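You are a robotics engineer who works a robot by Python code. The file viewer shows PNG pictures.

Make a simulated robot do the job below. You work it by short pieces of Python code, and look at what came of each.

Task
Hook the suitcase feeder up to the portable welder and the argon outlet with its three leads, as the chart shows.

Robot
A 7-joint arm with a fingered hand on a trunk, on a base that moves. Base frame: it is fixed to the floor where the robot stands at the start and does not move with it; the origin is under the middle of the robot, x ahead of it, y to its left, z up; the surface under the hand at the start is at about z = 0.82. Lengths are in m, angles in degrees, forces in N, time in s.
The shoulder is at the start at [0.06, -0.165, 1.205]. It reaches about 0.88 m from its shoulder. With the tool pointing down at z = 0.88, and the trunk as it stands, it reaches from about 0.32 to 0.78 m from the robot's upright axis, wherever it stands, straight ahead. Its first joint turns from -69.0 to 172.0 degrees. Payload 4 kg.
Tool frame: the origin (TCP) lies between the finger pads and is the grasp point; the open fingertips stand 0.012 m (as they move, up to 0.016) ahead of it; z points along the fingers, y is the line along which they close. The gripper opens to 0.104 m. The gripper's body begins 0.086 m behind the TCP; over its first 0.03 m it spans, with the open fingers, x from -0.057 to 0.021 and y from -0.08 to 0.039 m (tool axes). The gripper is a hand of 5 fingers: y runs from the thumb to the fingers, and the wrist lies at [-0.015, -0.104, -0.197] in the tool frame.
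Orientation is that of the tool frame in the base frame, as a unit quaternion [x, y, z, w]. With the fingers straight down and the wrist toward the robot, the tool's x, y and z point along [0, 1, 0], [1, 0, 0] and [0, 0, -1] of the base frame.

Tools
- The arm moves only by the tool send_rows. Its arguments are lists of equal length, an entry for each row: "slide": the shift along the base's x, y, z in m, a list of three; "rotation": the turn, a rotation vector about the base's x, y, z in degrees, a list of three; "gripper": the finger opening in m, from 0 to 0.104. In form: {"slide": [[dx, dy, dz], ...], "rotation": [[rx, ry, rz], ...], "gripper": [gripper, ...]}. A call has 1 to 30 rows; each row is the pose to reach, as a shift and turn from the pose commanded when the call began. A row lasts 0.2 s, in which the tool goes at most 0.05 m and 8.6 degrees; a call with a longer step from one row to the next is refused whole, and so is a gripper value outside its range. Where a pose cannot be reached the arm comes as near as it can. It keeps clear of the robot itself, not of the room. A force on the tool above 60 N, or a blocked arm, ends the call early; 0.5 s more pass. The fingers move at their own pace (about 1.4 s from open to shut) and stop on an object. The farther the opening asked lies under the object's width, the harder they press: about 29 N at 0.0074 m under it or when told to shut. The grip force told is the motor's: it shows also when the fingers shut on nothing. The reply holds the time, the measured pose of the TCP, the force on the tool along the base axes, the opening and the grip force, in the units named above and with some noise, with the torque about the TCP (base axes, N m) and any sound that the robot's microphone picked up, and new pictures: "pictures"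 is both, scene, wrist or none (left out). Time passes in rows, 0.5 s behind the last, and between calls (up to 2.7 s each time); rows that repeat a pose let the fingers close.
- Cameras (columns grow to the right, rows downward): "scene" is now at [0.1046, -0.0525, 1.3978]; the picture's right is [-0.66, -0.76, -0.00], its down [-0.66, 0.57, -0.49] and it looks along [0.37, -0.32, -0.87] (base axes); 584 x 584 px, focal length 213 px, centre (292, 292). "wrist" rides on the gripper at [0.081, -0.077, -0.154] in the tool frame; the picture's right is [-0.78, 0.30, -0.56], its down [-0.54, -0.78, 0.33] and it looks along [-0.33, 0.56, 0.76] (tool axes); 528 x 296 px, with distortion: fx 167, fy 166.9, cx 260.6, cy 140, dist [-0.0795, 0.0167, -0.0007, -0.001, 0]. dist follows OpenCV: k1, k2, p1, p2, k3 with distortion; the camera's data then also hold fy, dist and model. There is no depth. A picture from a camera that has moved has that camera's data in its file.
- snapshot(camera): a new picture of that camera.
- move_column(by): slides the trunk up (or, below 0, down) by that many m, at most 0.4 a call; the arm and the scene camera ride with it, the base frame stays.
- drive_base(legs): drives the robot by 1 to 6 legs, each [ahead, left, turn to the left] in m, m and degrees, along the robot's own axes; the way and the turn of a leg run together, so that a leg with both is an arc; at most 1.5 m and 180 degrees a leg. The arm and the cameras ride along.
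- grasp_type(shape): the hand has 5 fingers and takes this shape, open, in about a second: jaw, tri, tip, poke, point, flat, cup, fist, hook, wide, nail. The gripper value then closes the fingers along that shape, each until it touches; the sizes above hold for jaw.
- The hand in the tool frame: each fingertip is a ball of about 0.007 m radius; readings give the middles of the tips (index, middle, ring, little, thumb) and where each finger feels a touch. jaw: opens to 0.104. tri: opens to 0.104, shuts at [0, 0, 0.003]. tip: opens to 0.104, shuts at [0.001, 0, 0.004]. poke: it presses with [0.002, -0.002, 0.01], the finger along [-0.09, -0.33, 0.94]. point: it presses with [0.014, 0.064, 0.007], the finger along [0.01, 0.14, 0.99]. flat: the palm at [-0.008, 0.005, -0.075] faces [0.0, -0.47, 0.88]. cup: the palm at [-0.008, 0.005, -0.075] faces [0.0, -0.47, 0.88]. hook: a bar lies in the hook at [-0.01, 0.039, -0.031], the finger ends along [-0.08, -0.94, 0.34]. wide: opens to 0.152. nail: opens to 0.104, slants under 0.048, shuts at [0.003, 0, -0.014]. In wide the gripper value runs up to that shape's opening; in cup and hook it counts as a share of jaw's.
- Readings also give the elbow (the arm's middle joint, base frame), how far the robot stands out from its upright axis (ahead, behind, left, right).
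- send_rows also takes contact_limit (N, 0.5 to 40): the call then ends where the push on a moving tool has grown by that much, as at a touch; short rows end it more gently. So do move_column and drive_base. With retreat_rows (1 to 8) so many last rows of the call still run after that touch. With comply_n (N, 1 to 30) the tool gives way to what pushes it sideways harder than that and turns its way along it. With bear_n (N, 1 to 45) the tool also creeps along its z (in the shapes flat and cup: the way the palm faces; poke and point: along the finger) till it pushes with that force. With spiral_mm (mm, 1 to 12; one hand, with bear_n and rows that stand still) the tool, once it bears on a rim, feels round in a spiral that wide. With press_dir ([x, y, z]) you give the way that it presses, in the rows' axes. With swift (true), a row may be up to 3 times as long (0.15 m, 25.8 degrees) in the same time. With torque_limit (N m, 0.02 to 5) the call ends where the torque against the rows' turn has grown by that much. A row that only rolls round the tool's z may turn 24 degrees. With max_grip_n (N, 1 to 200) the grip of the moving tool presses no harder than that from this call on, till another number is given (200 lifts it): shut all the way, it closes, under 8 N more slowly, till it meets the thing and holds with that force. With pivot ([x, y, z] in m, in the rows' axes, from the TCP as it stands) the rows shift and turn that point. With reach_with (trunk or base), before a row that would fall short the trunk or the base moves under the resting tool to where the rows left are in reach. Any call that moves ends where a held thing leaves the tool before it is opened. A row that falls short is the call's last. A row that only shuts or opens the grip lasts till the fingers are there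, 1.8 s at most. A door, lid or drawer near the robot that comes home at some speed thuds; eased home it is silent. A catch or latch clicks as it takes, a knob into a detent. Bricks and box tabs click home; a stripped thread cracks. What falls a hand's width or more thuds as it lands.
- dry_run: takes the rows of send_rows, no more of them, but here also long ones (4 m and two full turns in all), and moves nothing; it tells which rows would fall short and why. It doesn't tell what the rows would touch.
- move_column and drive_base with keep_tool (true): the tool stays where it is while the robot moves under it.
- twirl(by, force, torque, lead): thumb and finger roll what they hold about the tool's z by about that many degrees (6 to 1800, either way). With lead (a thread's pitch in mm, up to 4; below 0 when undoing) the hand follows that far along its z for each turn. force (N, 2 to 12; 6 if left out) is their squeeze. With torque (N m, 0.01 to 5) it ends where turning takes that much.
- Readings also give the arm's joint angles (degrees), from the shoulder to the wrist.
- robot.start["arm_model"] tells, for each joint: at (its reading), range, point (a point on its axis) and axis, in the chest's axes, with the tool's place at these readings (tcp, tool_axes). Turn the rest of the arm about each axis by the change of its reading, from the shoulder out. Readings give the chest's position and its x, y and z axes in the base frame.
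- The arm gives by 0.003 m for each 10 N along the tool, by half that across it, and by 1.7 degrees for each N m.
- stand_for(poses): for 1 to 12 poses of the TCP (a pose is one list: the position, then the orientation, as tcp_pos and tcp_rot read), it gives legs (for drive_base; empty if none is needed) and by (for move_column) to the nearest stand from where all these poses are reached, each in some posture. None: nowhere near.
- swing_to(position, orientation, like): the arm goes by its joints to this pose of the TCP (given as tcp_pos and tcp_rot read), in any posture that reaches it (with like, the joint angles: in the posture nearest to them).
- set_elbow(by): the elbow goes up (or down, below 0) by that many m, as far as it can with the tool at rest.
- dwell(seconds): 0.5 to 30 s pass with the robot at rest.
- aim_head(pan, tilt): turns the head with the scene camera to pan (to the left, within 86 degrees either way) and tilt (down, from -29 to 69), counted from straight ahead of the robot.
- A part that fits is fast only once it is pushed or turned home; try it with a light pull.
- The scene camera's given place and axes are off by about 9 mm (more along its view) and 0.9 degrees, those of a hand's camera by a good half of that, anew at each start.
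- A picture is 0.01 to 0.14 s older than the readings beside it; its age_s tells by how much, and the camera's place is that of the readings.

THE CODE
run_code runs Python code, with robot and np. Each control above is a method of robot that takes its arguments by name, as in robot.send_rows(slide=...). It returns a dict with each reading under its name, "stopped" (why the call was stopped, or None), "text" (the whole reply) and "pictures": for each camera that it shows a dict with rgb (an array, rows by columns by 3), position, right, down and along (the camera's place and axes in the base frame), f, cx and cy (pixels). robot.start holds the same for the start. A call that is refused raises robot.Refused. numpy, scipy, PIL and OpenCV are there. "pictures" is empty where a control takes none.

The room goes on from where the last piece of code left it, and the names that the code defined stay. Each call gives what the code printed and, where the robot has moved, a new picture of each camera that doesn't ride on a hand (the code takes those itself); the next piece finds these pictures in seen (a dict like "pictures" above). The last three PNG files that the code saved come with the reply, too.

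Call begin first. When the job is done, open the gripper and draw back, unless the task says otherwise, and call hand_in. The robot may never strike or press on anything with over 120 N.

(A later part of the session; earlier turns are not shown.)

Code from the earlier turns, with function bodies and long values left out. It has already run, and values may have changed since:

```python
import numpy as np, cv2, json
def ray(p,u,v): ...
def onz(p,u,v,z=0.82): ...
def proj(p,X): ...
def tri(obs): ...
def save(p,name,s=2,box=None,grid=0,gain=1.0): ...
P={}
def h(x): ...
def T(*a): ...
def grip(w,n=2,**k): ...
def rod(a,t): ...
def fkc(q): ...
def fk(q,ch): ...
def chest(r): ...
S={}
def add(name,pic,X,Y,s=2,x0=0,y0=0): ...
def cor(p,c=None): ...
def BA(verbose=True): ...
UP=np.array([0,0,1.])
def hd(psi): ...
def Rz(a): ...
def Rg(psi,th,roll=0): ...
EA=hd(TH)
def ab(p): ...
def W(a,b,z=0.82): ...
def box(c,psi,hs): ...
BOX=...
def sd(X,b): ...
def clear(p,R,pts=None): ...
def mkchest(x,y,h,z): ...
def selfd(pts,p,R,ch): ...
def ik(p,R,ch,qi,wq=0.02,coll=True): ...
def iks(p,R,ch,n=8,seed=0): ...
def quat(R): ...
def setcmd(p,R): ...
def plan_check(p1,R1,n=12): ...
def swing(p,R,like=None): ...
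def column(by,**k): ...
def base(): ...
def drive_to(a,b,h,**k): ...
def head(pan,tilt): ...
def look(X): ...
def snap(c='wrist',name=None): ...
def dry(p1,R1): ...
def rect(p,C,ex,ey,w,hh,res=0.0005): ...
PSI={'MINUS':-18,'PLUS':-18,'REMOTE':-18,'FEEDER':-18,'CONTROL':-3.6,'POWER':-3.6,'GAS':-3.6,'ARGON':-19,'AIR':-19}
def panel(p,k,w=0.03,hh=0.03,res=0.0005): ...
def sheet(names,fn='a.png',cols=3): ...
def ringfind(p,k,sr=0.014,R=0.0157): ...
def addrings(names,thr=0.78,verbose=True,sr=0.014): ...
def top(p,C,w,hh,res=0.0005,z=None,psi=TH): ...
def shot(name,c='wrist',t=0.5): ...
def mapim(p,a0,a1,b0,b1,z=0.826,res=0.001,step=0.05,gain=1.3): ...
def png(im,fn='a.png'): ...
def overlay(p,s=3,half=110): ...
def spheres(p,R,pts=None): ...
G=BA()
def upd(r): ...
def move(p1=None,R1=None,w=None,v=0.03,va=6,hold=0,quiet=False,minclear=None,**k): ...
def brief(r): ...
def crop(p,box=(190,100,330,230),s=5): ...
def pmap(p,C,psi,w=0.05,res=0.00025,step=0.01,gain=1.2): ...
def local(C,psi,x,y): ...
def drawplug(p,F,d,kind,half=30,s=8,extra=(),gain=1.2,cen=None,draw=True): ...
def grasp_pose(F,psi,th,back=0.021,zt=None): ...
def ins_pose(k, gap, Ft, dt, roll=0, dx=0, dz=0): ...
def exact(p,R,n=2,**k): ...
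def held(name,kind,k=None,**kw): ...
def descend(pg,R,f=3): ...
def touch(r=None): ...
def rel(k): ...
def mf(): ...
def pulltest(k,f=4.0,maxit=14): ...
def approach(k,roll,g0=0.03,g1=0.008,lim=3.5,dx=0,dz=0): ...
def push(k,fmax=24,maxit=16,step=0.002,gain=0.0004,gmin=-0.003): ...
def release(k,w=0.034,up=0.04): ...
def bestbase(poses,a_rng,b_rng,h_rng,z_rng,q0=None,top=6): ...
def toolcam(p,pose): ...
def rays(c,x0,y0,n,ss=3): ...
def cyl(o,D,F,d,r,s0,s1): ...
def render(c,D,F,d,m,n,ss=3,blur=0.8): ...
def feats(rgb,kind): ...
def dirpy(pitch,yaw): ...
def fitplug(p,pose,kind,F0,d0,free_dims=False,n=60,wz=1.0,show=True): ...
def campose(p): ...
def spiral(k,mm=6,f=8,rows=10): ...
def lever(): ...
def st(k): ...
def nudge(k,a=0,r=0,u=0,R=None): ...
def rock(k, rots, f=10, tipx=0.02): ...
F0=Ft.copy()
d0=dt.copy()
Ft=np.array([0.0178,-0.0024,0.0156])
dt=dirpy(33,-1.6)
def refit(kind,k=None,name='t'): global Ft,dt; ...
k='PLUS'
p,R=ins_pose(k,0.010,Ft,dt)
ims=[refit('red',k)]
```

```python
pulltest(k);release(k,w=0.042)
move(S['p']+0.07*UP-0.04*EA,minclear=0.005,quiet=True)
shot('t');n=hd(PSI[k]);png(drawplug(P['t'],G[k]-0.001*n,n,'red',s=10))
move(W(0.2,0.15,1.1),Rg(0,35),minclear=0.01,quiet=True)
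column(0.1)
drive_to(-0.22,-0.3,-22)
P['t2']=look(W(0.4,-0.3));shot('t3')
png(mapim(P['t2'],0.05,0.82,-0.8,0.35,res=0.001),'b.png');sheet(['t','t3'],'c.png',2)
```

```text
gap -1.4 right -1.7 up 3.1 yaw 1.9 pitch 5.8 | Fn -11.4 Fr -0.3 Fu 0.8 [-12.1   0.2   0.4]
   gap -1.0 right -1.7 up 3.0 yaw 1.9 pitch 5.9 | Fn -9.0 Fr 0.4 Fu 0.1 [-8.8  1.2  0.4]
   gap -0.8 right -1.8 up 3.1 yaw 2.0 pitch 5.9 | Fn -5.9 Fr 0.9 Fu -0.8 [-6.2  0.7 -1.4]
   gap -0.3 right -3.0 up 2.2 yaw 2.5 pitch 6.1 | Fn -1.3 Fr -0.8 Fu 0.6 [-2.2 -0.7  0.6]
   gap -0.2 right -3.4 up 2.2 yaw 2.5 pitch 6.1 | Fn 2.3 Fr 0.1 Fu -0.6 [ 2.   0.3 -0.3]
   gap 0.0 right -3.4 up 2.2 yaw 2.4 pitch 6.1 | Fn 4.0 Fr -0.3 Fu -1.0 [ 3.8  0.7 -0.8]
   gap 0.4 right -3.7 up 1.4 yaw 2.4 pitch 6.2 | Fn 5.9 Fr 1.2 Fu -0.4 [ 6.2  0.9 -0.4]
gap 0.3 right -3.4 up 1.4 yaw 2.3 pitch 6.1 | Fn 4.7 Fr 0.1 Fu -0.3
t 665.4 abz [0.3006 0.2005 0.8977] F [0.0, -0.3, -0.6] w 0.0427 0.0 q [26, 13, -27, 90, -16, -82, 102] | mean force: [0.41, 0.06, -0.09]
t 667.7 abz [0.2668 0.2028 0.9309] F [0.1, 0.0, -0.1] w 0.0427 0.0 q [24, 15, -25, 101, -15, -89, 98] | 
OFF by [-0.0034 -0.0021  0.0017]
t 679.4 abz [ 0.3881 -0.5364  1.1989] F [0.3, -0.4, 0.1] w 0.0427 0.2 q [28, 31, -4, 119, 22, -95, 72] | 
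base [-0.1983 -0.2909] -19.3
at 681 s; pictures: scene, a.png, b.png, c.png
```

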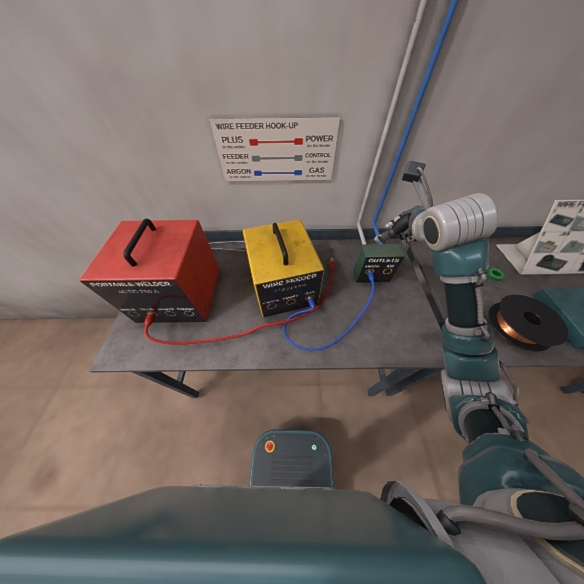

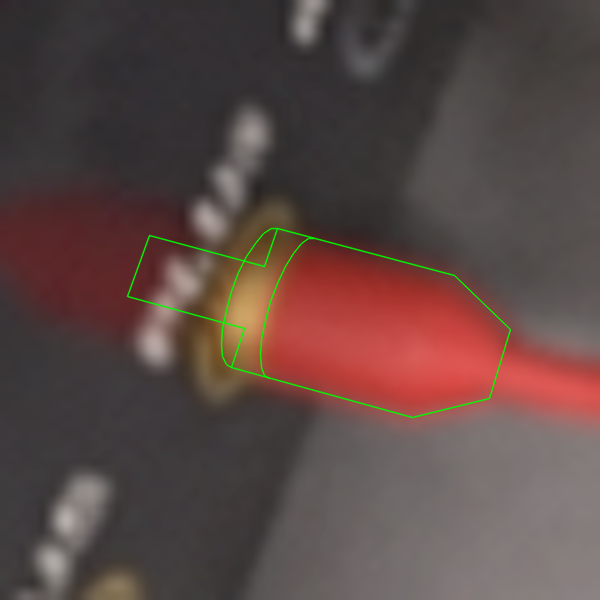

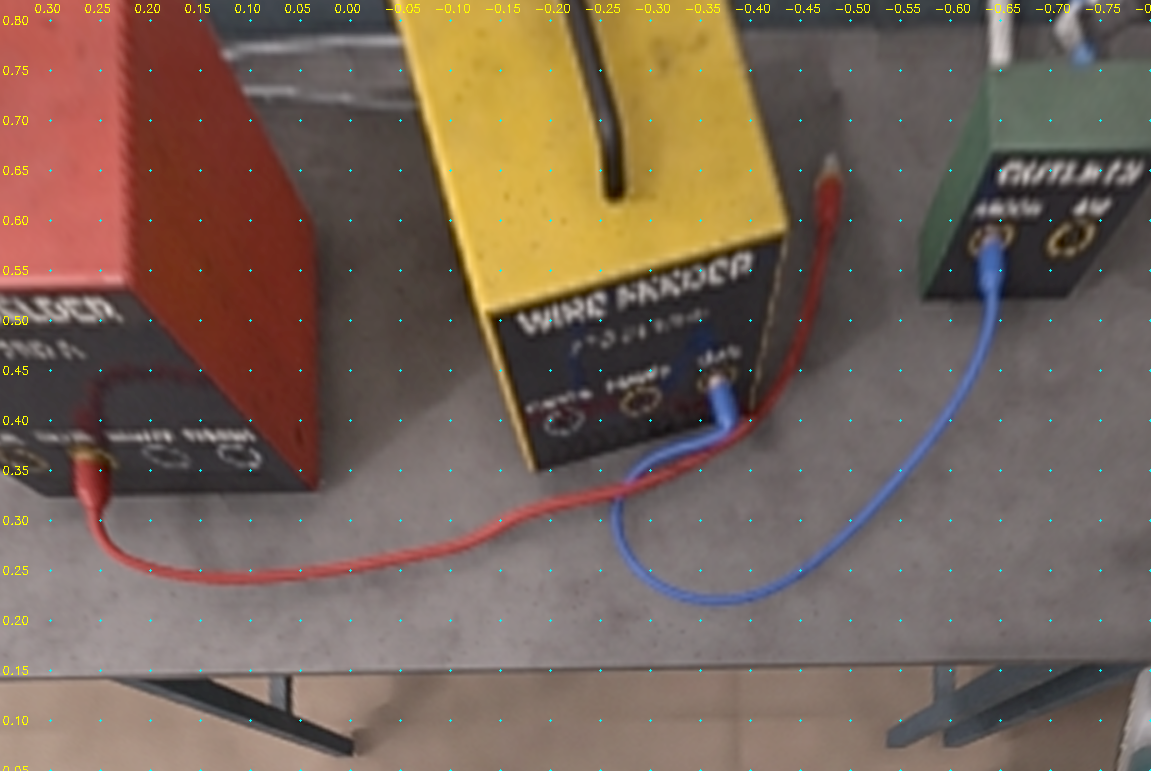

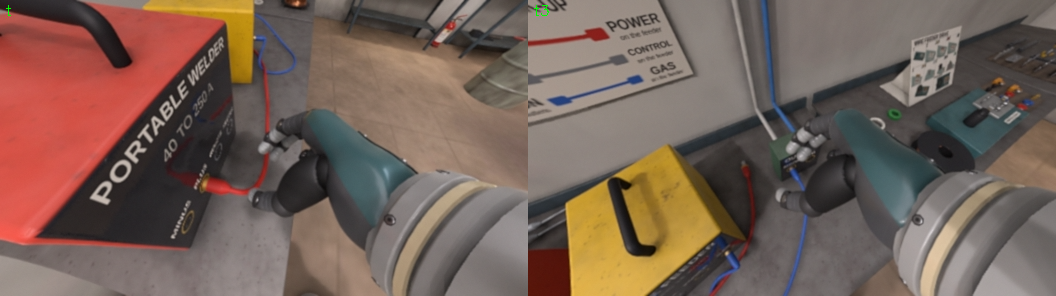

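```python
move(W(0.3,-0.54,1.15),Rg(15,30),minclear=0.02,quiet=True)
drive_to(-0.25,-0.03,-28)
r=upd(robot.grasp_type(shape='tip'));move(w=0.035,hold=1,quiet=True)
column(-0.1)
move(W(0.245,-0.31,0.90),Rg(21,28),minclear=0.015)
shot('t');C=W(0.25,-0.29,0.8245)
P['t2']=look(W(0.3,-0.3))
png(np.hstack([pmap(P[n],C,21,w=0.1,res=0.0004,step=0.02) for n in ['t','t2']]));sheet(['t'],'b.png',1)
```

```text
t 685.4 abz [ 0.205  -0.3461  1.1506] F [-0.1, -0.5, 1.2] w 0.0427 0.0 q [14, 32, -4, 134, 11, -104, 81] | 
base [-0.2438 -0.0265] -28.0
t 691.8 abz [ 0.2474 -0.3094  0.8996] F [0.3, -0.4, 1.0] w 0.0331 0.1 q [4, 29, -13, 117, 7, -72, 74] |
at 694 s; pictures: scene, a.png, b.png
```

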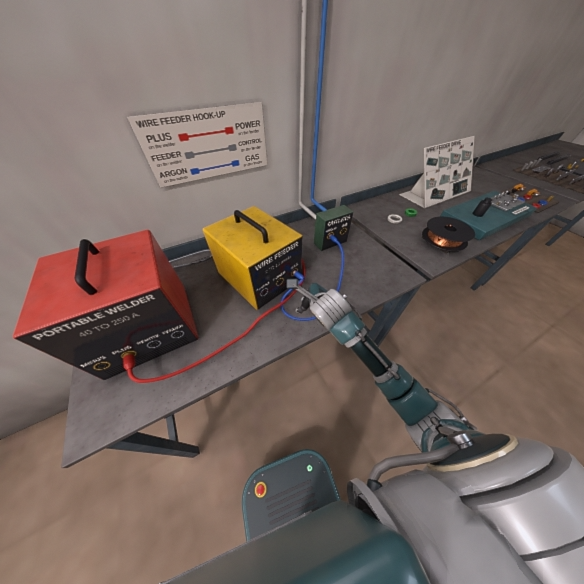

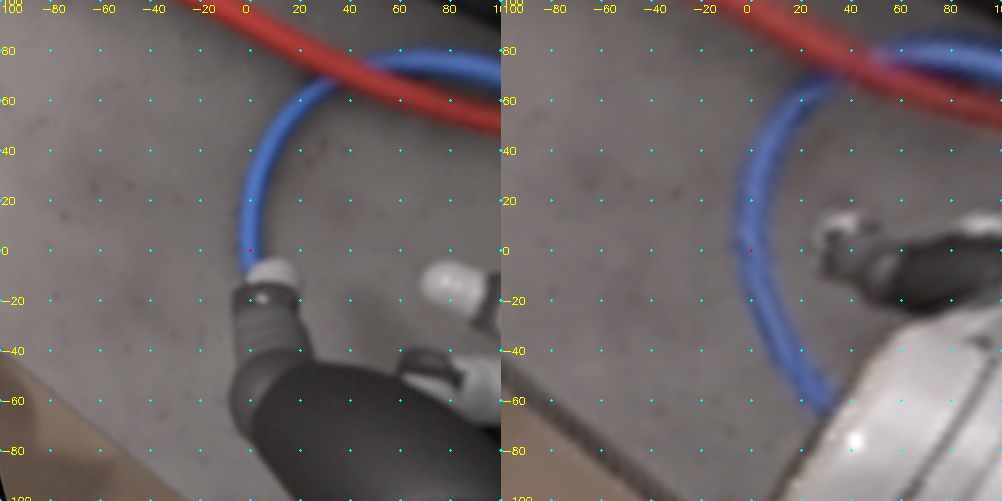

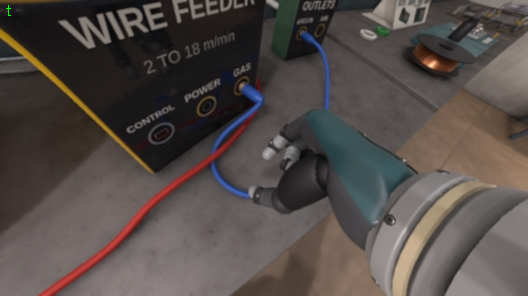

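```python
R=Rg(23,25);pg=C.copy();pg[2]=0.8325;pg-=0.004*hd(23)
move(pg+0.02*UP,R,w=0.025,minclear=0.01,quiet=True)
descend(pg,R)
move(w=0.0,hold=4,max_grip_n=12)
shot('t');ims=[crop(P['t'],s=4)]
r=move(W(0.215,-0.36,0.842),Rg(23,25),v=0.01,contact_limit=5)
shot('t');ims.append(crop(P['t'],s=4));png(np.hstack(ims));sheet(['t'],'b.png',1)
```

```text
t 697.4 abz [ 0.2461 -0.2934  0.8321] F [0.1, -0.4, -0.3] w 0.0251 0.1 q [2, 26, -17, 109, 1, -65, 74] | stopped in row 4: the force on the tool changed by as much as was asked; the commanded pose now lies on the row's line, as far along as the tool got
t 699.7 abz [ 0.2459 -0.2941  0.832 ] F [-0.7, -0.4, 0.9] w 0.0 12.2 q [2, 26, -17, 109, 1, -65, 74] | mean force: [-0.36, -0.18, 1.49]
t 703.5 abz [ 0.2153 -0.3594  0.8453] F [0.3, -0.1, -0.3] w 0.0 12.2 q [-4, 35, -9, 111, 12, -60, 71] |
at 704 s; pictures: scene, a.png, b.png
```

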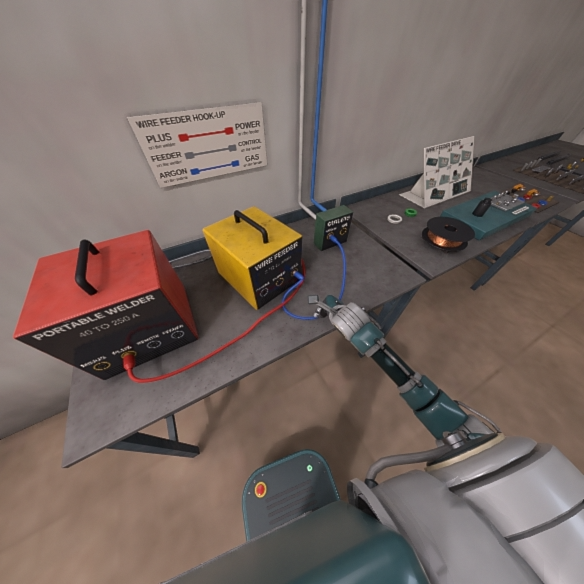

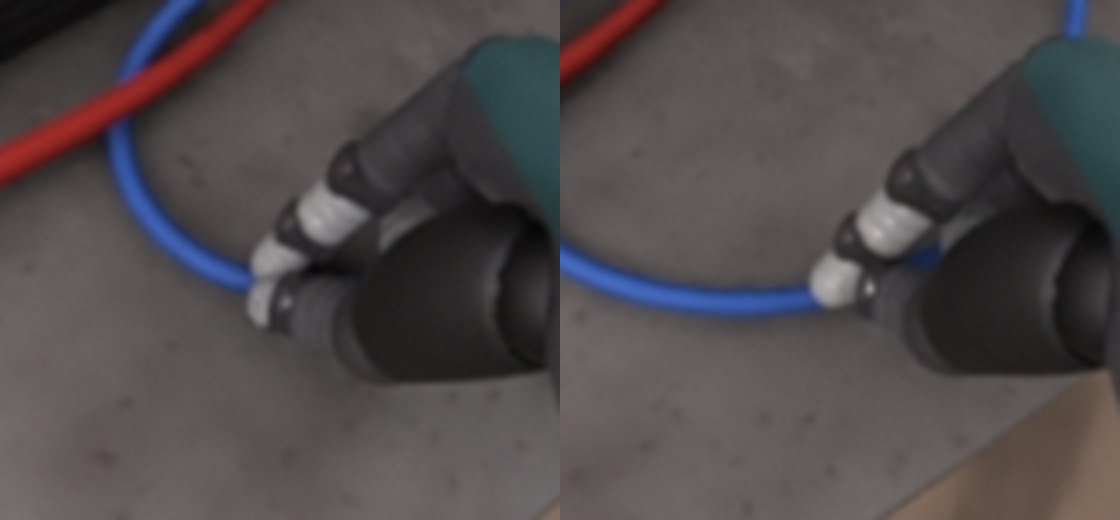

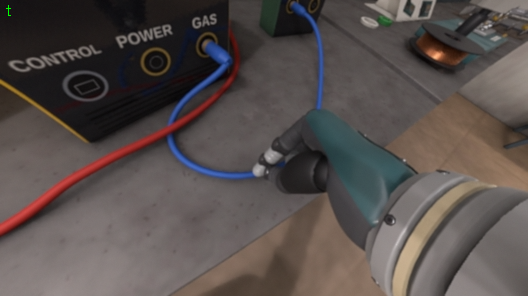

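```python
move(W(0.22,-0.42,0.98),Rg(10,35),w=0.04,minclear=0.005,quiet=True)
move(W(0.25,-0.5,1.12),Rg(5,35),minclear=0.01,quiet=True)
drive_to(-0.24,-0.05,-20)
drive_to(-0.1,-0.33,-20,keep_tool=False) if False else None
print(ab(S['p']))
drive_to(-0.24,-0.3,-20)
move(W(0.36,-0.62,1.1),Rg(5,35,10),minclear=0.02,quiet=True)
drive_to(-0.1,-0.3,-20)
move(W(0.56,-0.51,1.08),Rg(5,36,10),minclear=0.02,quiet=True)
move(W(0.59,-0.505,0.89),Rg(5,36,10),minclear=0.01)
shot('t');C=W(0.615,-0.475,0.8325)
png(pmap(P['t'],C,-19));sheet(['t'],'b.png',1)
```

```text
t 708.9 abz [ 0.3145 -0.4496  1.1167] F [-0.3, 0.4, -0.2] w 0.0396 0.0 q [21, 50, 7, 114, 33, -88, 77] | 
base [-0.2414 -0.0493] -20.2
[ 0.3145 -0.4496  1.1167]
t 711.5 abz [ 0.3172 -0.6886  1.1178] F [-0.5, -0.2, 0.3] w 0.0396 0.0 q [21, 50, 7, 114, 33, -88, 77] | 
base [-0.2412 -0.2917] -20.0
t 714.7 abz [ 0.5045 -0.6265  1.0985] F [-0.3, 0.3, 0.1] w 0.0396 0.0 q [34, 40, -7, 109, 25, -99, 90] | 
base [-0.0918 -0.2975] -19.9
Traceback (most recent call last):
  File "code87", line 11, in <module>
    move(W(0.59,-0.505,0.89),Rg(5,36,10),minclear=0.01)
    ~~~~^^^^^^^^^^^^^^^^^^^^^^^^^^^^^^^^^^^^^^^^^^^^^^^
  File "code25", line 10, in move
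    if c[0][0]<minclear or c[1]>0.006: raise RuntimeError('plan: '+str(c))
                                       ^^^^^^^^^^^^^^^^^^^^^^^^^^^^^^^^^^^
RuntimeError: plan: ((-0.003, 'outlet', 7, np.float64(0.67)), np.float64(0.0), array([ 34.,  26., -33.,  82.,   7., -70., 109.]))
at 716 s; pictures: scene
```

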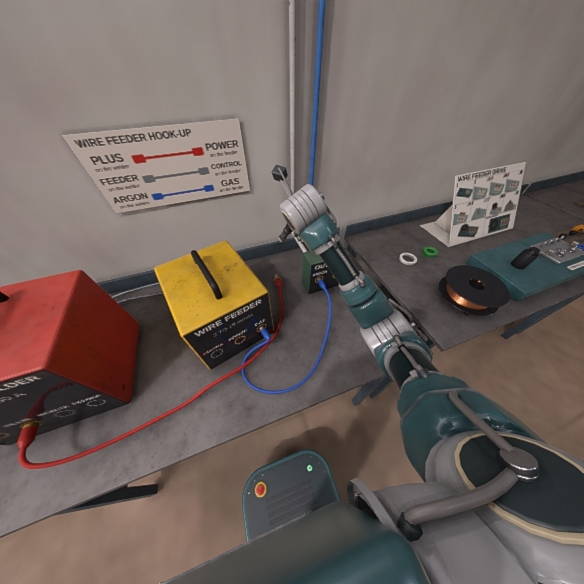

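```python
R=Rg(3,36,10)
for b in [-0.47,-0.48]: 
    X,rr=spheres(W(0.6,b,0.88),R);print(b,[(k_,round(float((sd(X,BOX[k_])-rr).min()),3)) for k_ in ['feeder','outlet']])
move(W(0.59,-0.478,1.06),R,minclear=0.02,quiet=True)
move(W(0.595,-0.478,0.88),R,minclear=0.008)
shot('t');C=W(0.615,-0.475,0.8325)
png(np.hstack([pmap(P['t'],C,-19),pmap(P['t3'],C,-19)]));sheet(['t'],'b.png',1)
```

```text
-0.47 [('feeder', 0.006), ('outlet', 0.035)]
-0.48 [('feeder', 0.016), ('outlet', 0.025)]
OFF by [-0.0029  0.0016 -0.0028]
t 719.2 abz [ 0.5918 -0.4774  0.8772] F [-0.3, 1.0, -0.1] w 0.0396 0.0 q [32, 19, -29, 81, -1, -72, 108] |
at 720 s; pictures: scene, a.png, b.png
```

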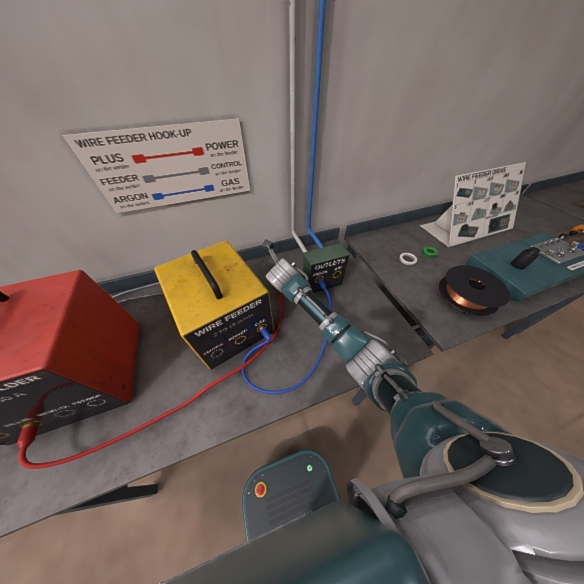

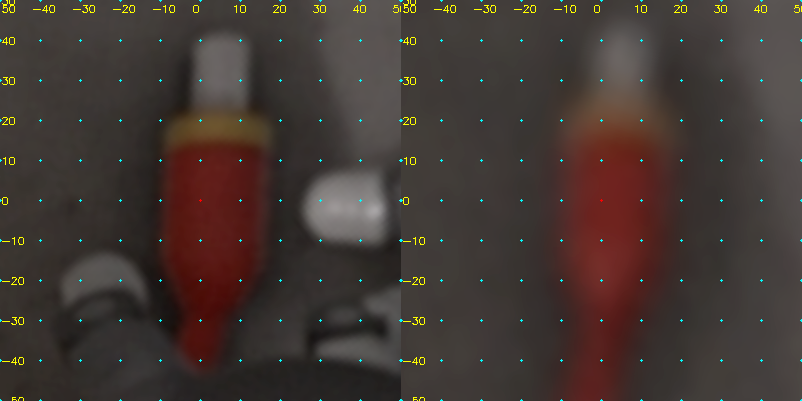

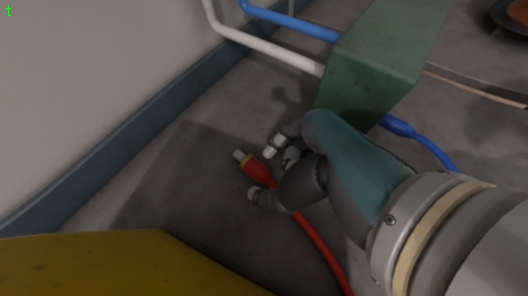

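```python
F=local(C,-19,4.5,20);psi=-21.5;A=F-0.018*hd(psi)
for hh,ro in [(3,10),(-3,11),(-6,12),(-9,13)]:
    R=Rg(hh,36,ro);pg=A-0.0035*R[:,2];X,rr=spheres(pg,R);print(hh,ro,[(k_,round(float((sd(X,BOX[k_])-rr).min()),3)) for k_ in ['feeder','outlet']])
R=Rg(-3,36,11);pg=A-0.0035*R[:,2];pg[2]=0.8368
move(pg+0.03*UP,R,w=0.04,minclear=0.006,quiet=True)
descend(pg,R)
move(w=0.010,hold=5,max_grip_n=20)
F0=np.array([0.0163,-0.001,0.0138]);d0=dirpy(36,3)
ims=[refit('red')]
move(S['p']+0.015*UP-0.005*EA,v=0.005)
ims.append(refit('red'));png(np.hstack(ims));print(touch(),S['r']['width'],S['r']['grasp_force'])
```

```text
3 10 [('feeder', 0.02), ('outlet', 0.025)]
-3 11 [('feeder', 0.009), ('outlet', 0.029)]
-6 12 [('feeder', 0.005), ('outlet', 0.03)]
-9 13 [('feeder', 0.001), ('outlet', 0.032)]
OFF by [-0.0006  0.0004  0.0043]
t 724.0 abz [ 0.6155 -0.4792  0.8376] F [-0.1, 0.2, 1.4] w 0.0396 0.1 q [35, 14, -30, 67, -6, -66, 115] | touch: [[-0.0053, 0.0281, 0.0115], -, -, -, -] ; stopped in row 4: the force on the tool changed by as much as was asked; the commanded pose now lies on the row's line, as far along as the tool got
t 726.1 abz [ 0.6137 -0.4785  0.8359] F [-0.6, 0.3, -1.1] w 0.025 8.8 q [34, 14, -30, 68, -6, -67, 115] | mean force: [-0.08, 0.08, 0.3] ; touch: [[0.0019, 0.0123, 0.005], -, -, -, [-0.0014, -0.0122, 0.0012]]
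x [-1.5 -0.3  0.4 -6.  11.1] cost 43.0 F [0.0158 0.0012 0.0115] d [0.8496 0.1925 0.491 ] tip [0.0345 0.0054 0.0223]
t 727.9 abz [ 0.6096 -0.4776  0.852 ] F [-0.3, 0.3, -1.1] w 0.0234 19.8 q [34, 15, -29, 71, -5, -69, 114] | touch: [[0.001, 0.0142, 0.0039], -, -, -, [0.0006, -0.0117, 0.0018]]
x [-1.7  0.4 -0.  -6.  10.6] cost 48.2 F [0.0158 0.0017 0.011 ] d [0.8513 0.1838 0.4914] tip [0.0345 0.0057 0.0218]
['touch: [[0.001, 0.0138, 0.0034], -, -, -, [0.0004, -0.0116, 0.0017]]'] 0.0227 19.5
at 728 s; pictures: scene, a.png
```

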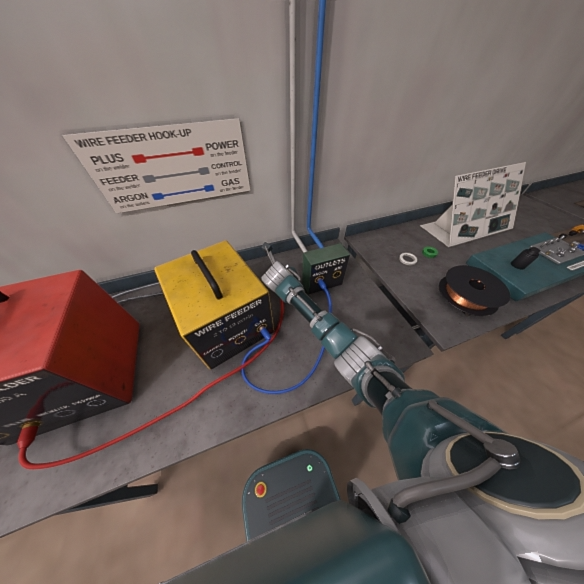

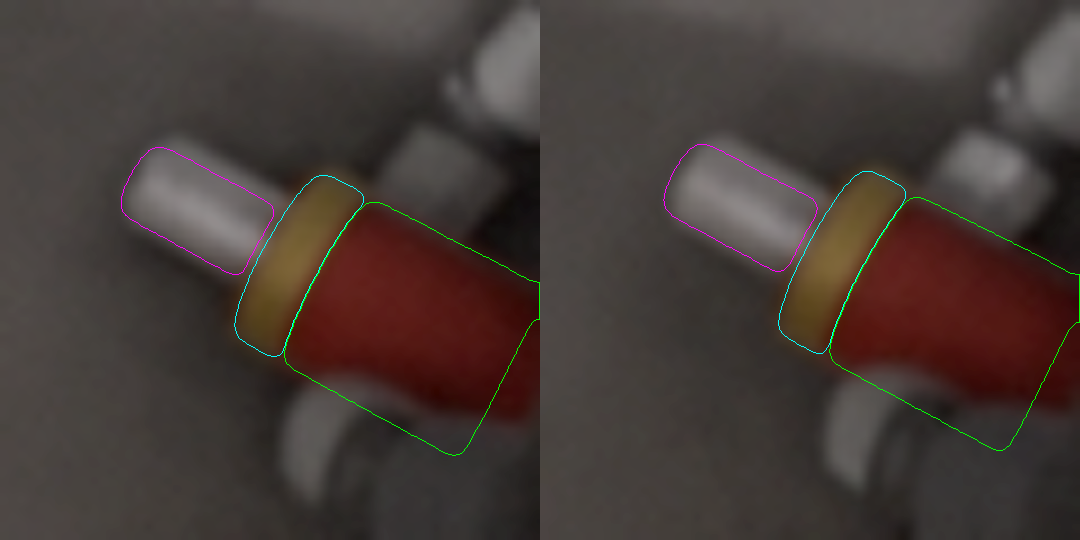

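```python
move(W(0.53,-0.495,0.90),Rg(0,36,8),v=0.015,minclear=0.005,quiet=True)
move(W(0.42,-0.53,0.94),Rg(-10,36,0),v=0.015,minclear=0.005,quiet=True)
drive_to(-0.22,-0.2,-25,keep_tool=True)
shot('t');P['t2']=look(W(0.3,-0.35))
save(P['t2'],'a.png',s=3,box=(130,170,450,420));sheet(['t'],'b.png',1)
```

```text
Traceback (most recent call last):
  File "code90", line 2, in <module>
    move(W(0.53,-0.495,0.90),Rg(0,36,8),v=0.015,minclear=0.005,quiet=True)
    ~~~~^^^^^^^^^^^^^^^^^^^^^^^^^^^^^^^^^^^^^^^^^^^^^^^^^^^^^^^^^^^^^^^^^^
  File "code25", line 10, in move
    if c[0][0]<minclear or c[1]>0.006: raise RuntimeError('plan: '+str(c))
                                       ^^^^^^^^^^^^^^^^^^^^^^^^^^^^^^^^^^^
RuntimeError: plan: ((0.002, 'feeder', 1, np.float64(0.58)), np.float64(0.0), array([ 23.,  24., -27.,  98.,  -3., -81., 111.]))
at 728 s; pictures: none, as the robot has not moved
```

```python
move(W(0.6,-0.485,0.865),Rg(4,36,13),v=0.015,minclear=0.005,quiet=True)
move(W(0.53,-0.50,0.90),Rg(4,36,13),v=0.015,minclear=0.005,quiet=True)
move(W(0.42,-0.535,0.94),Rg(-5,36,5),v=0.015,minclear=0.005,quiet=True)
drive_to(-0.22,-0.2,-25,keep_tool=True)
shot('t');P['t2']=look(W(0.3,-0.35))
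save(P['t2'],'a.png',s=3,box=(130,170,450,420));sheet(['t'],'b.png',1)
```

```text
t 738.4 abz [ 0.419  -0.5329  0.9399] F [0.3, -1.1, -1.0] w 0.0221 20.3 q [30, 29, -23, 91, 3, -78, 104] | touch: [[0.0008, 0.0129, 0.0025], -, -, -, [-0.0013, -0.012, 0.0018]]
base [-0.2257 -0.1974] -24.8
at 740 s; pictures: scene, a.png, b.png
```

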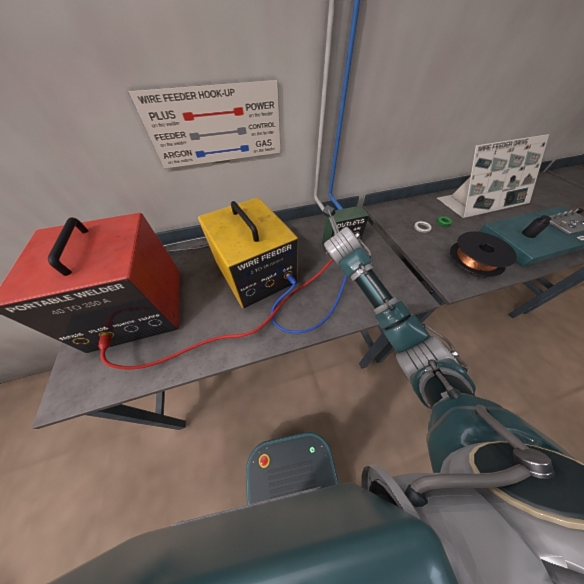

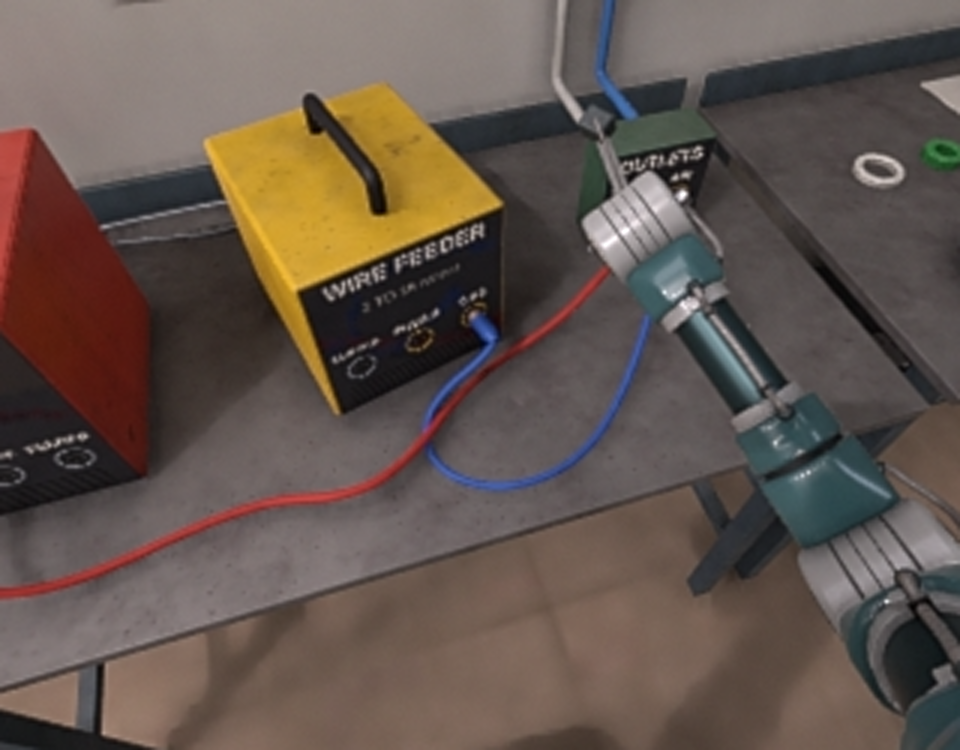

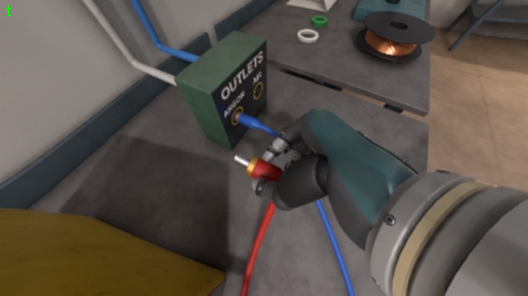

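```python
im=refit('red')
move(W(0.35,-0.48,0.88),Rg(-15,30,0),v=0.012,minclear=0.005,quiet=True)
r=move(W(0.35,-0.475,0.831),Rg(-15,30,0),v=0.003,contact_limit=3.5)
C=S['p']+S['R']@[0.003,0,0.003];C[2]=0.8325
move(w=0.04,hold=3)
move(S['p']+0.04*UP,v=0.015,quiet=True)
r=upd(robot.grasp_type(shape='tri'));move(w=0.042,hold=1,quiet=True)
shot('t');P['t2']=look(W(0.3,-0.35))
save(P['t2'],'a.png',s=3,box=(130,170,450,420));sheet(['t'],'b.png',1);png(pmap(P['t'],C,-19),'c.png')
```

```text
x [-1.9  0.3  0.6 -8.2  7.5] cost 27.5 F [0.016  0.0006 0.0109] d [0.877  0.1311 0.4623] tip [0.0353 0.0035 0.0211]
t 746.1 abz [ 0.3483 -0.4773  0.8481] F [-0.2, -0.2, 1.5] w 0.0228 17.4 q [21, 22, -31, 93, -16, -87, 118] | touch: [[0.0018, 0.0134, 0.004], -, -, -, [-0.0003, -0.0124, 0.0014]] ; stopped in row 14: the force on the tool changed by as much as was asked; the commanded pose now lies on the row's line, as far along as the tool got
t 747.9 abz [ 0.351  -0.4763  0.8471] F [0.6, -0.1, -0.3] w 0.0412 0.3 q [21, 22, -31, 93, -16, -87, 118] | mean force: [-0.25, 0.21, 0.22]
at 753 s; pictures: scene, a.png, b.png, c.png
```

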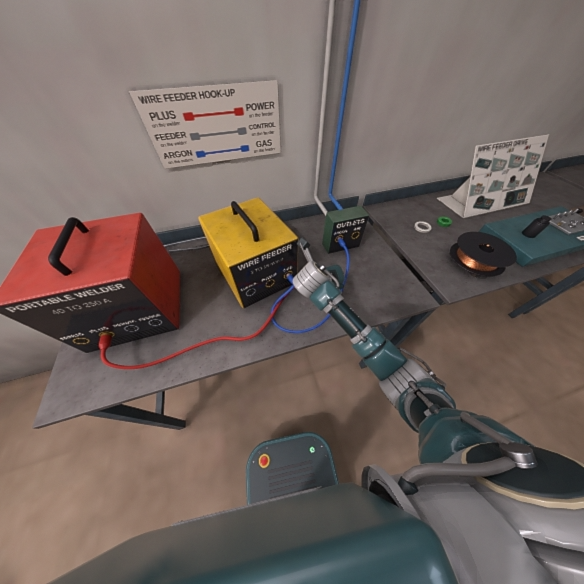

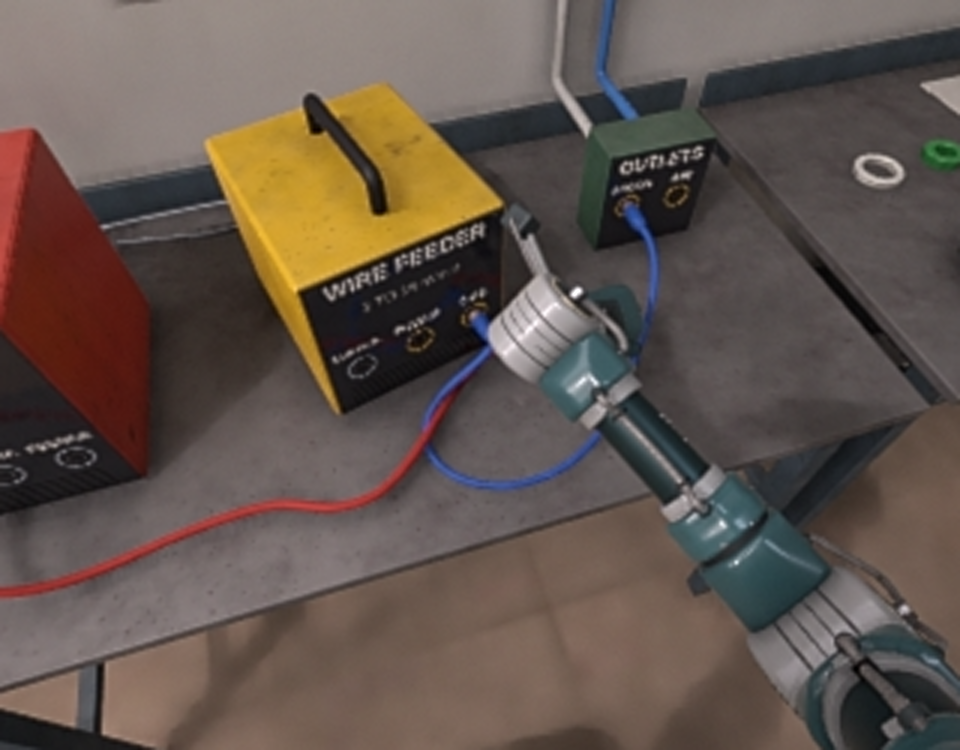

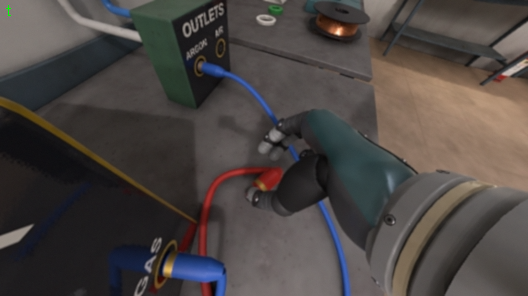

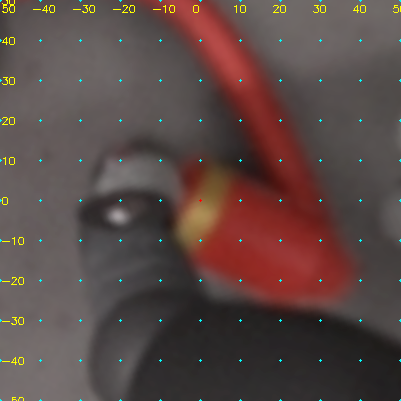

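```python
move(W(0.33,-0.52,0.93),Rg(25,25),minclear=0.01,quiet=True)
shot('t');move(W(0.3,-0.53,0.90),Rg(45,20),minclear=0.01,quiet=True);shot('t3');P['t2']=look(W(0.3,-0.35))
png(np.hstack([mapim(P[n],0.25,0.47,-0.58,-0.3,z=0.8325,res=0.0005,step=0.02) for n in ['t','t3','t2']]));sheet(['t','t3'],'b.png',2)
```

```text
at 758 s; pictures: scene, a.png, b.png
```

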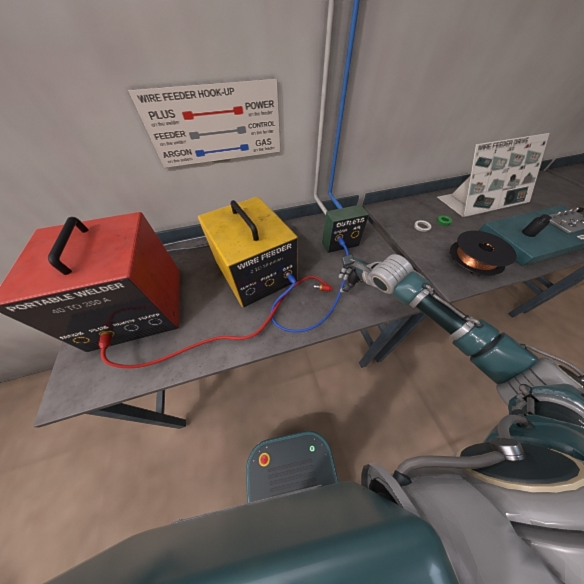

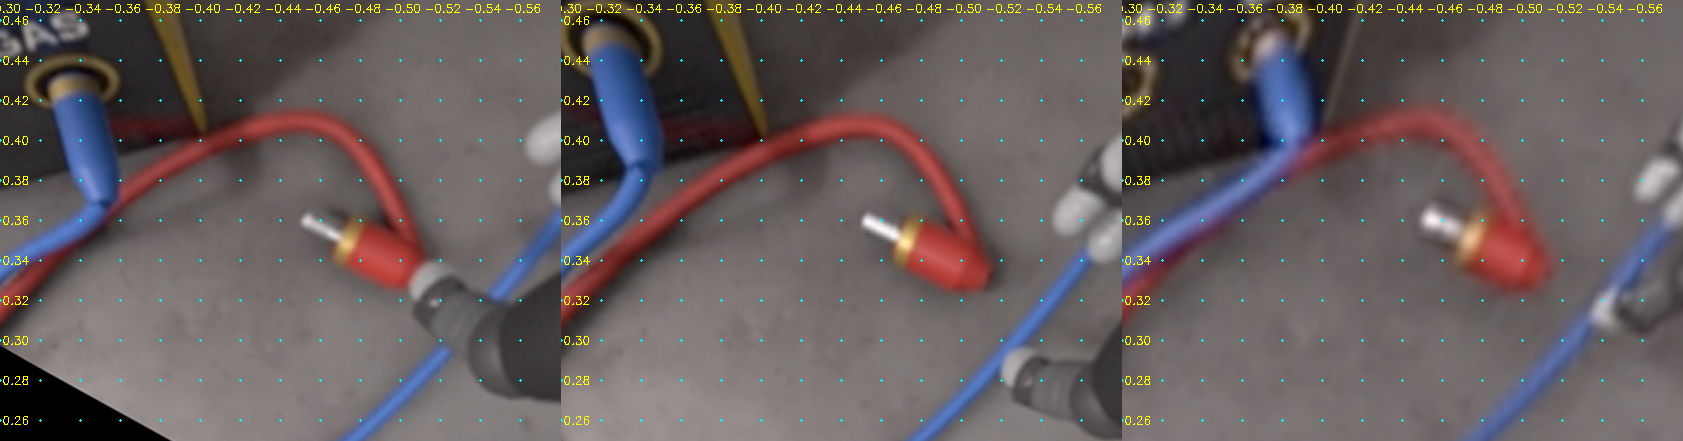

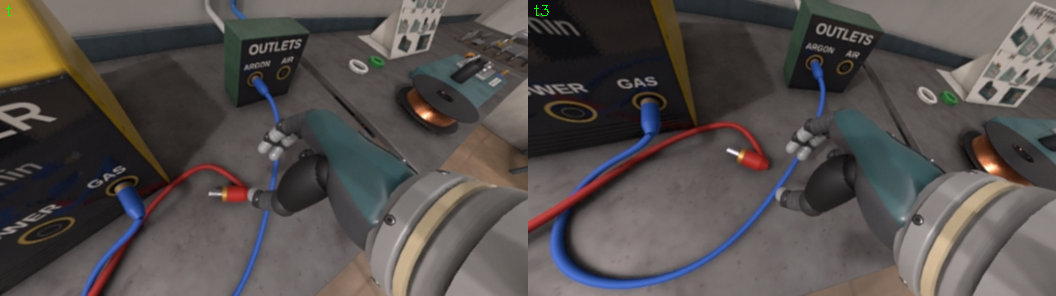

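```python
F=W(0.351,-0.471,0.8325);psi=46.8
move(S['p']+0.02*UP,quiet=True)
r=upd(robot.grasp_type(shape='tip'));move(w=0.033,hold=1,quiet=True)
R=Rg(psi,25,-3);A=F-0.011*hd(psi);pg=A+0.002*hd(psi+90)-0.0035*R[:,2];pg[2]=0.835
move(pg+0.035*UP,R,minclear=0.008,quiet=True);move(pg+0.03*UP,R,quiet=True)
shot('t');ims=[drawplug(P['t'],F,hd(psi),'red',s=9,half=30)]
descend(pg,R,f=4)
shot('t');ims.append(drawplug(P['t'],F,hd(psi),'red',s=9,half=30));png(np.hstack(ims));print(touch(),S['p'][2])
```

```text
OFF by [ 0.0014 -0.0029  0.0037]
['touch: [-, -, -, -, [-0.0055, -0.026, 0.0109]]'] 0.8339
at 769 s; pictures: scene, a.png
```

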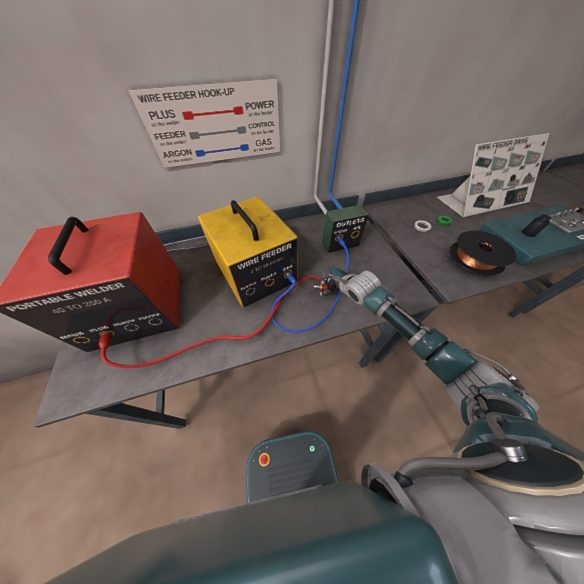

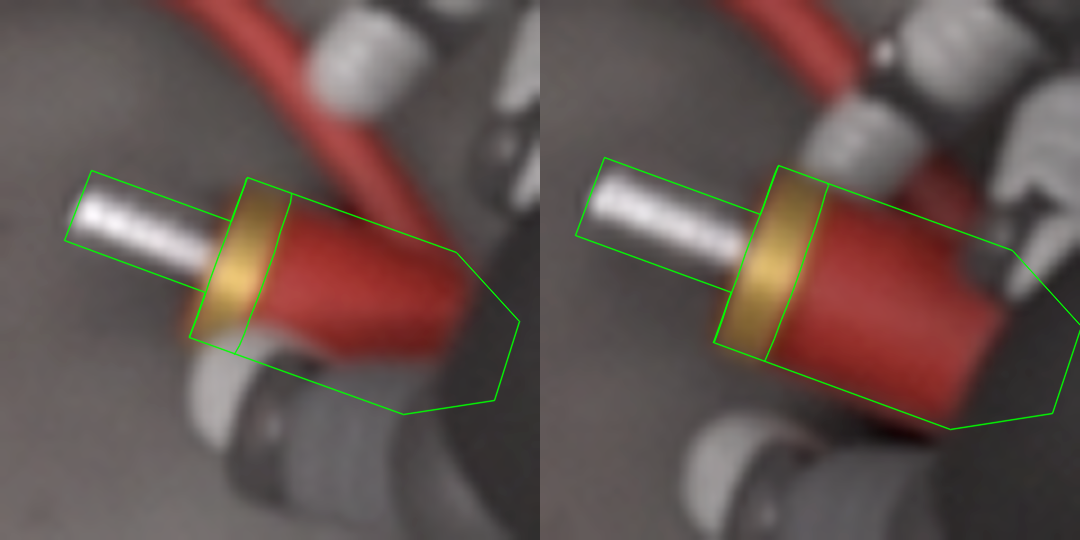

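```python
move(w=0.010,hold=5,max_grip_n=20)
Ft=S['R'].T@(F-S['p']);dt=S['R'].T@hd(psi);print(Ft,dt)
F0=Ft.copy();d0=dt.copy();F0[1]=-0.001;d0[1]=0
ims=[refit('red')]
move(W(0.33,-0.5,0.87),Rg(40,25),v=0.008,quiet=True)
move(W(0.25,-0.56,0.885),Rg(0,25),v=0.012,va=4,minclear=0.005,quiet=True)
ims.append(refit('red'));P['t2']=look(W(0.3,-0.35));print(touch(),S['r']['wrist_force'])
png(np.hstack(ims));save(P['t2'],'b.png',s=3,box=(130,170,450,420));sheet(['t'],'c.png',1)
```

```text
t 770.5 abz [ 0.3429 -0.4795  0.8324] F [0.0, 0.8, 0.1] w 0.022 8.7 q [17, 43, -30, 92, 30, -43, 57] | mean force: [-0.21, 0.03, 2.05] ; touch: [[-0.0002, 0.0138, 0.0025], -, -, -, [0.0047, -0.0115, 0.0018]]
[0.01   0.0039 0.0048] [ 0.9055 -0.0049  0.4243]
x [0.5 1.2 0.5 1.3 2.7] cost 40.8 F [0.0103 0.0008 0.0057] d [0.8945 0.0475 0.4445] tip [0.03   0.0018 0.0155]
x [-1.6  0.5  0.9 -0.2 -2. ] cost 43.8 F [ 0.0086 -0.0008  0.0049] d [ 0.9067 -0.0351  0.4204] tip [ 0.0286 -0.0016  0.0142]
['touch: [[0.0005, 0.0131, 0.0032], -, -, -, [0.001, -0.012, 0.003]]'] [0.0, 0.0, -1.8]
at 777 s; pictures: scene, a.png, b.png, c.png
```

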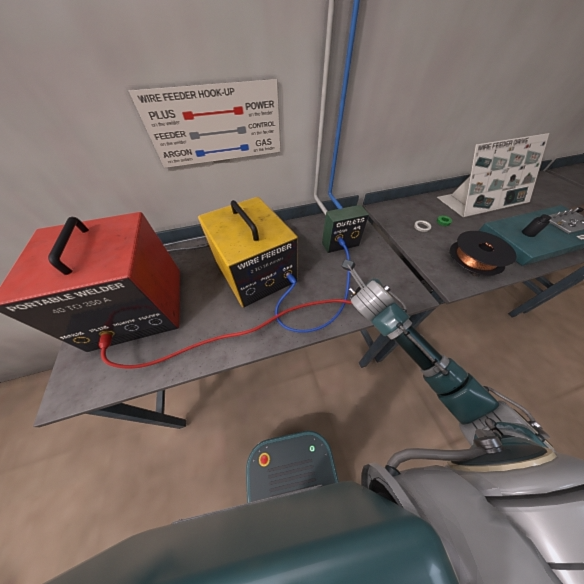

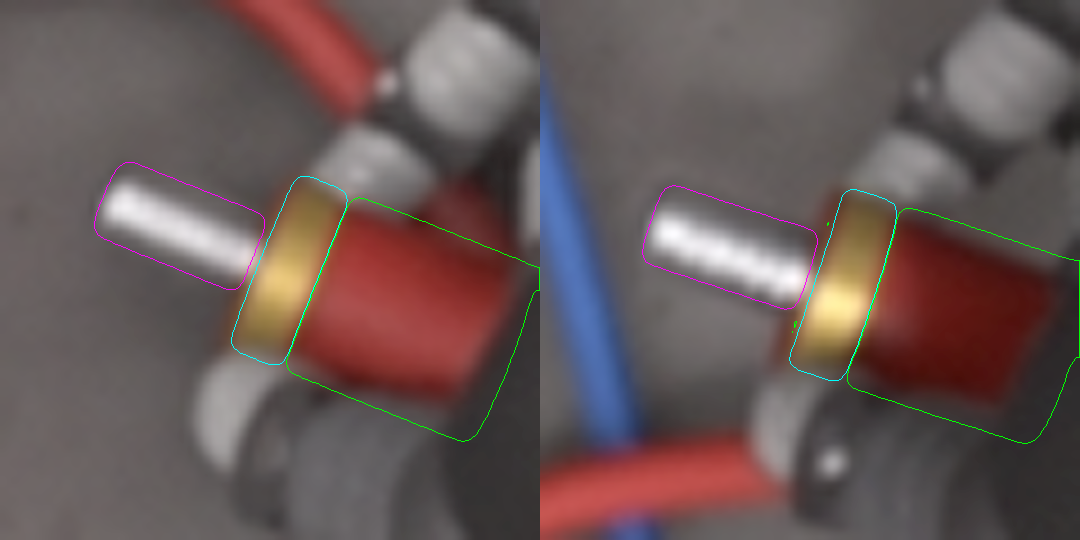

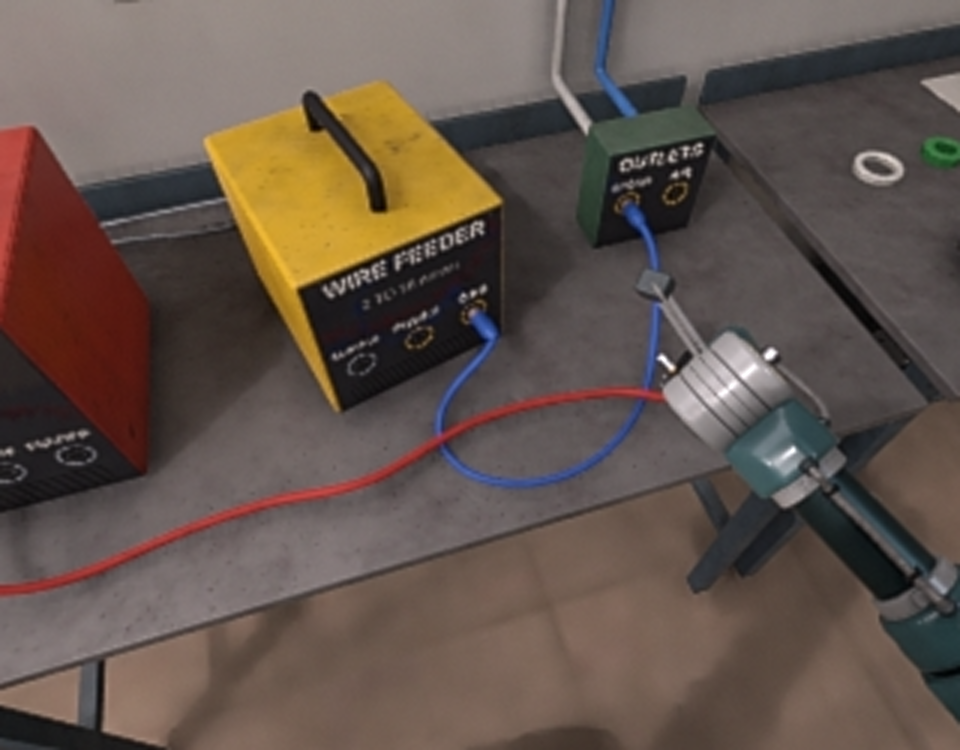

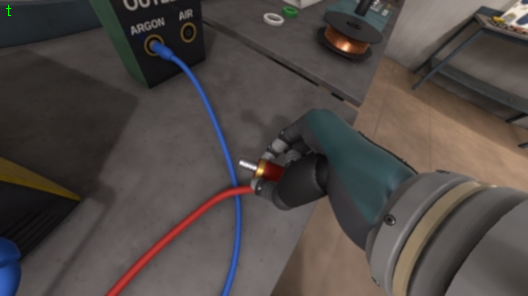

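```python
move(W(0.195,-0.635,0.875),Rg(-30,28),v=0.012,va=4,minclear=0.005,contact_limit=3)
move(W(0.265,-0.64,0.86),Rg(-45,25),v=0.012,va=4,minclear=0.005,contact_limit=3)
r=move(W(0.27,-0.64,0.83),Rg(-45,25),v=0.003,contact_limit=3.5)
C=S['p'].copy();C[2]=0.8325
shot('t');sheet(['t'],'c.png',1)
```

```text
t 781.1 abz [ 0.193  -0.6355  0.8767] F [0.2, 0.4, -0.9] w 0.0206 19.8 q [-5, 38, -6, 114, -7, -93, 118] | touch: [[0.0005, 0.012, 0.004], -, -, -, [0.0013, -0.0124, 0.0027]]
t 784.7 abz [ 0.2646 -0.6401  0.861 ] F [-0.5, 0.7, -0.2] w 0.0206 19.3 q [16, 27, -13, 93, -15, -102, 122] | touch: [[0.0003, 0.0118, 0.0029], -, -, -, [0.0017, -0.0124, 0.0029]]
t 787.6 abz [ 0.2703 -0.6383  0.8325] F [0.3, 0.9, 0.2] w 0.0206 19.7 q [16, 25, -14, 88, -16, -98, 124] | touch: [[0.0004, 0.013, 0.0035], -, -, -, [0.0008, -0.0121, 0.0034]] ; stopped in row 11: the force on the tool changed by as much as was asked; the commanded pose now lies on the row's line, as far along as the tool got
at 788 s; pictures: scene, c.png
```

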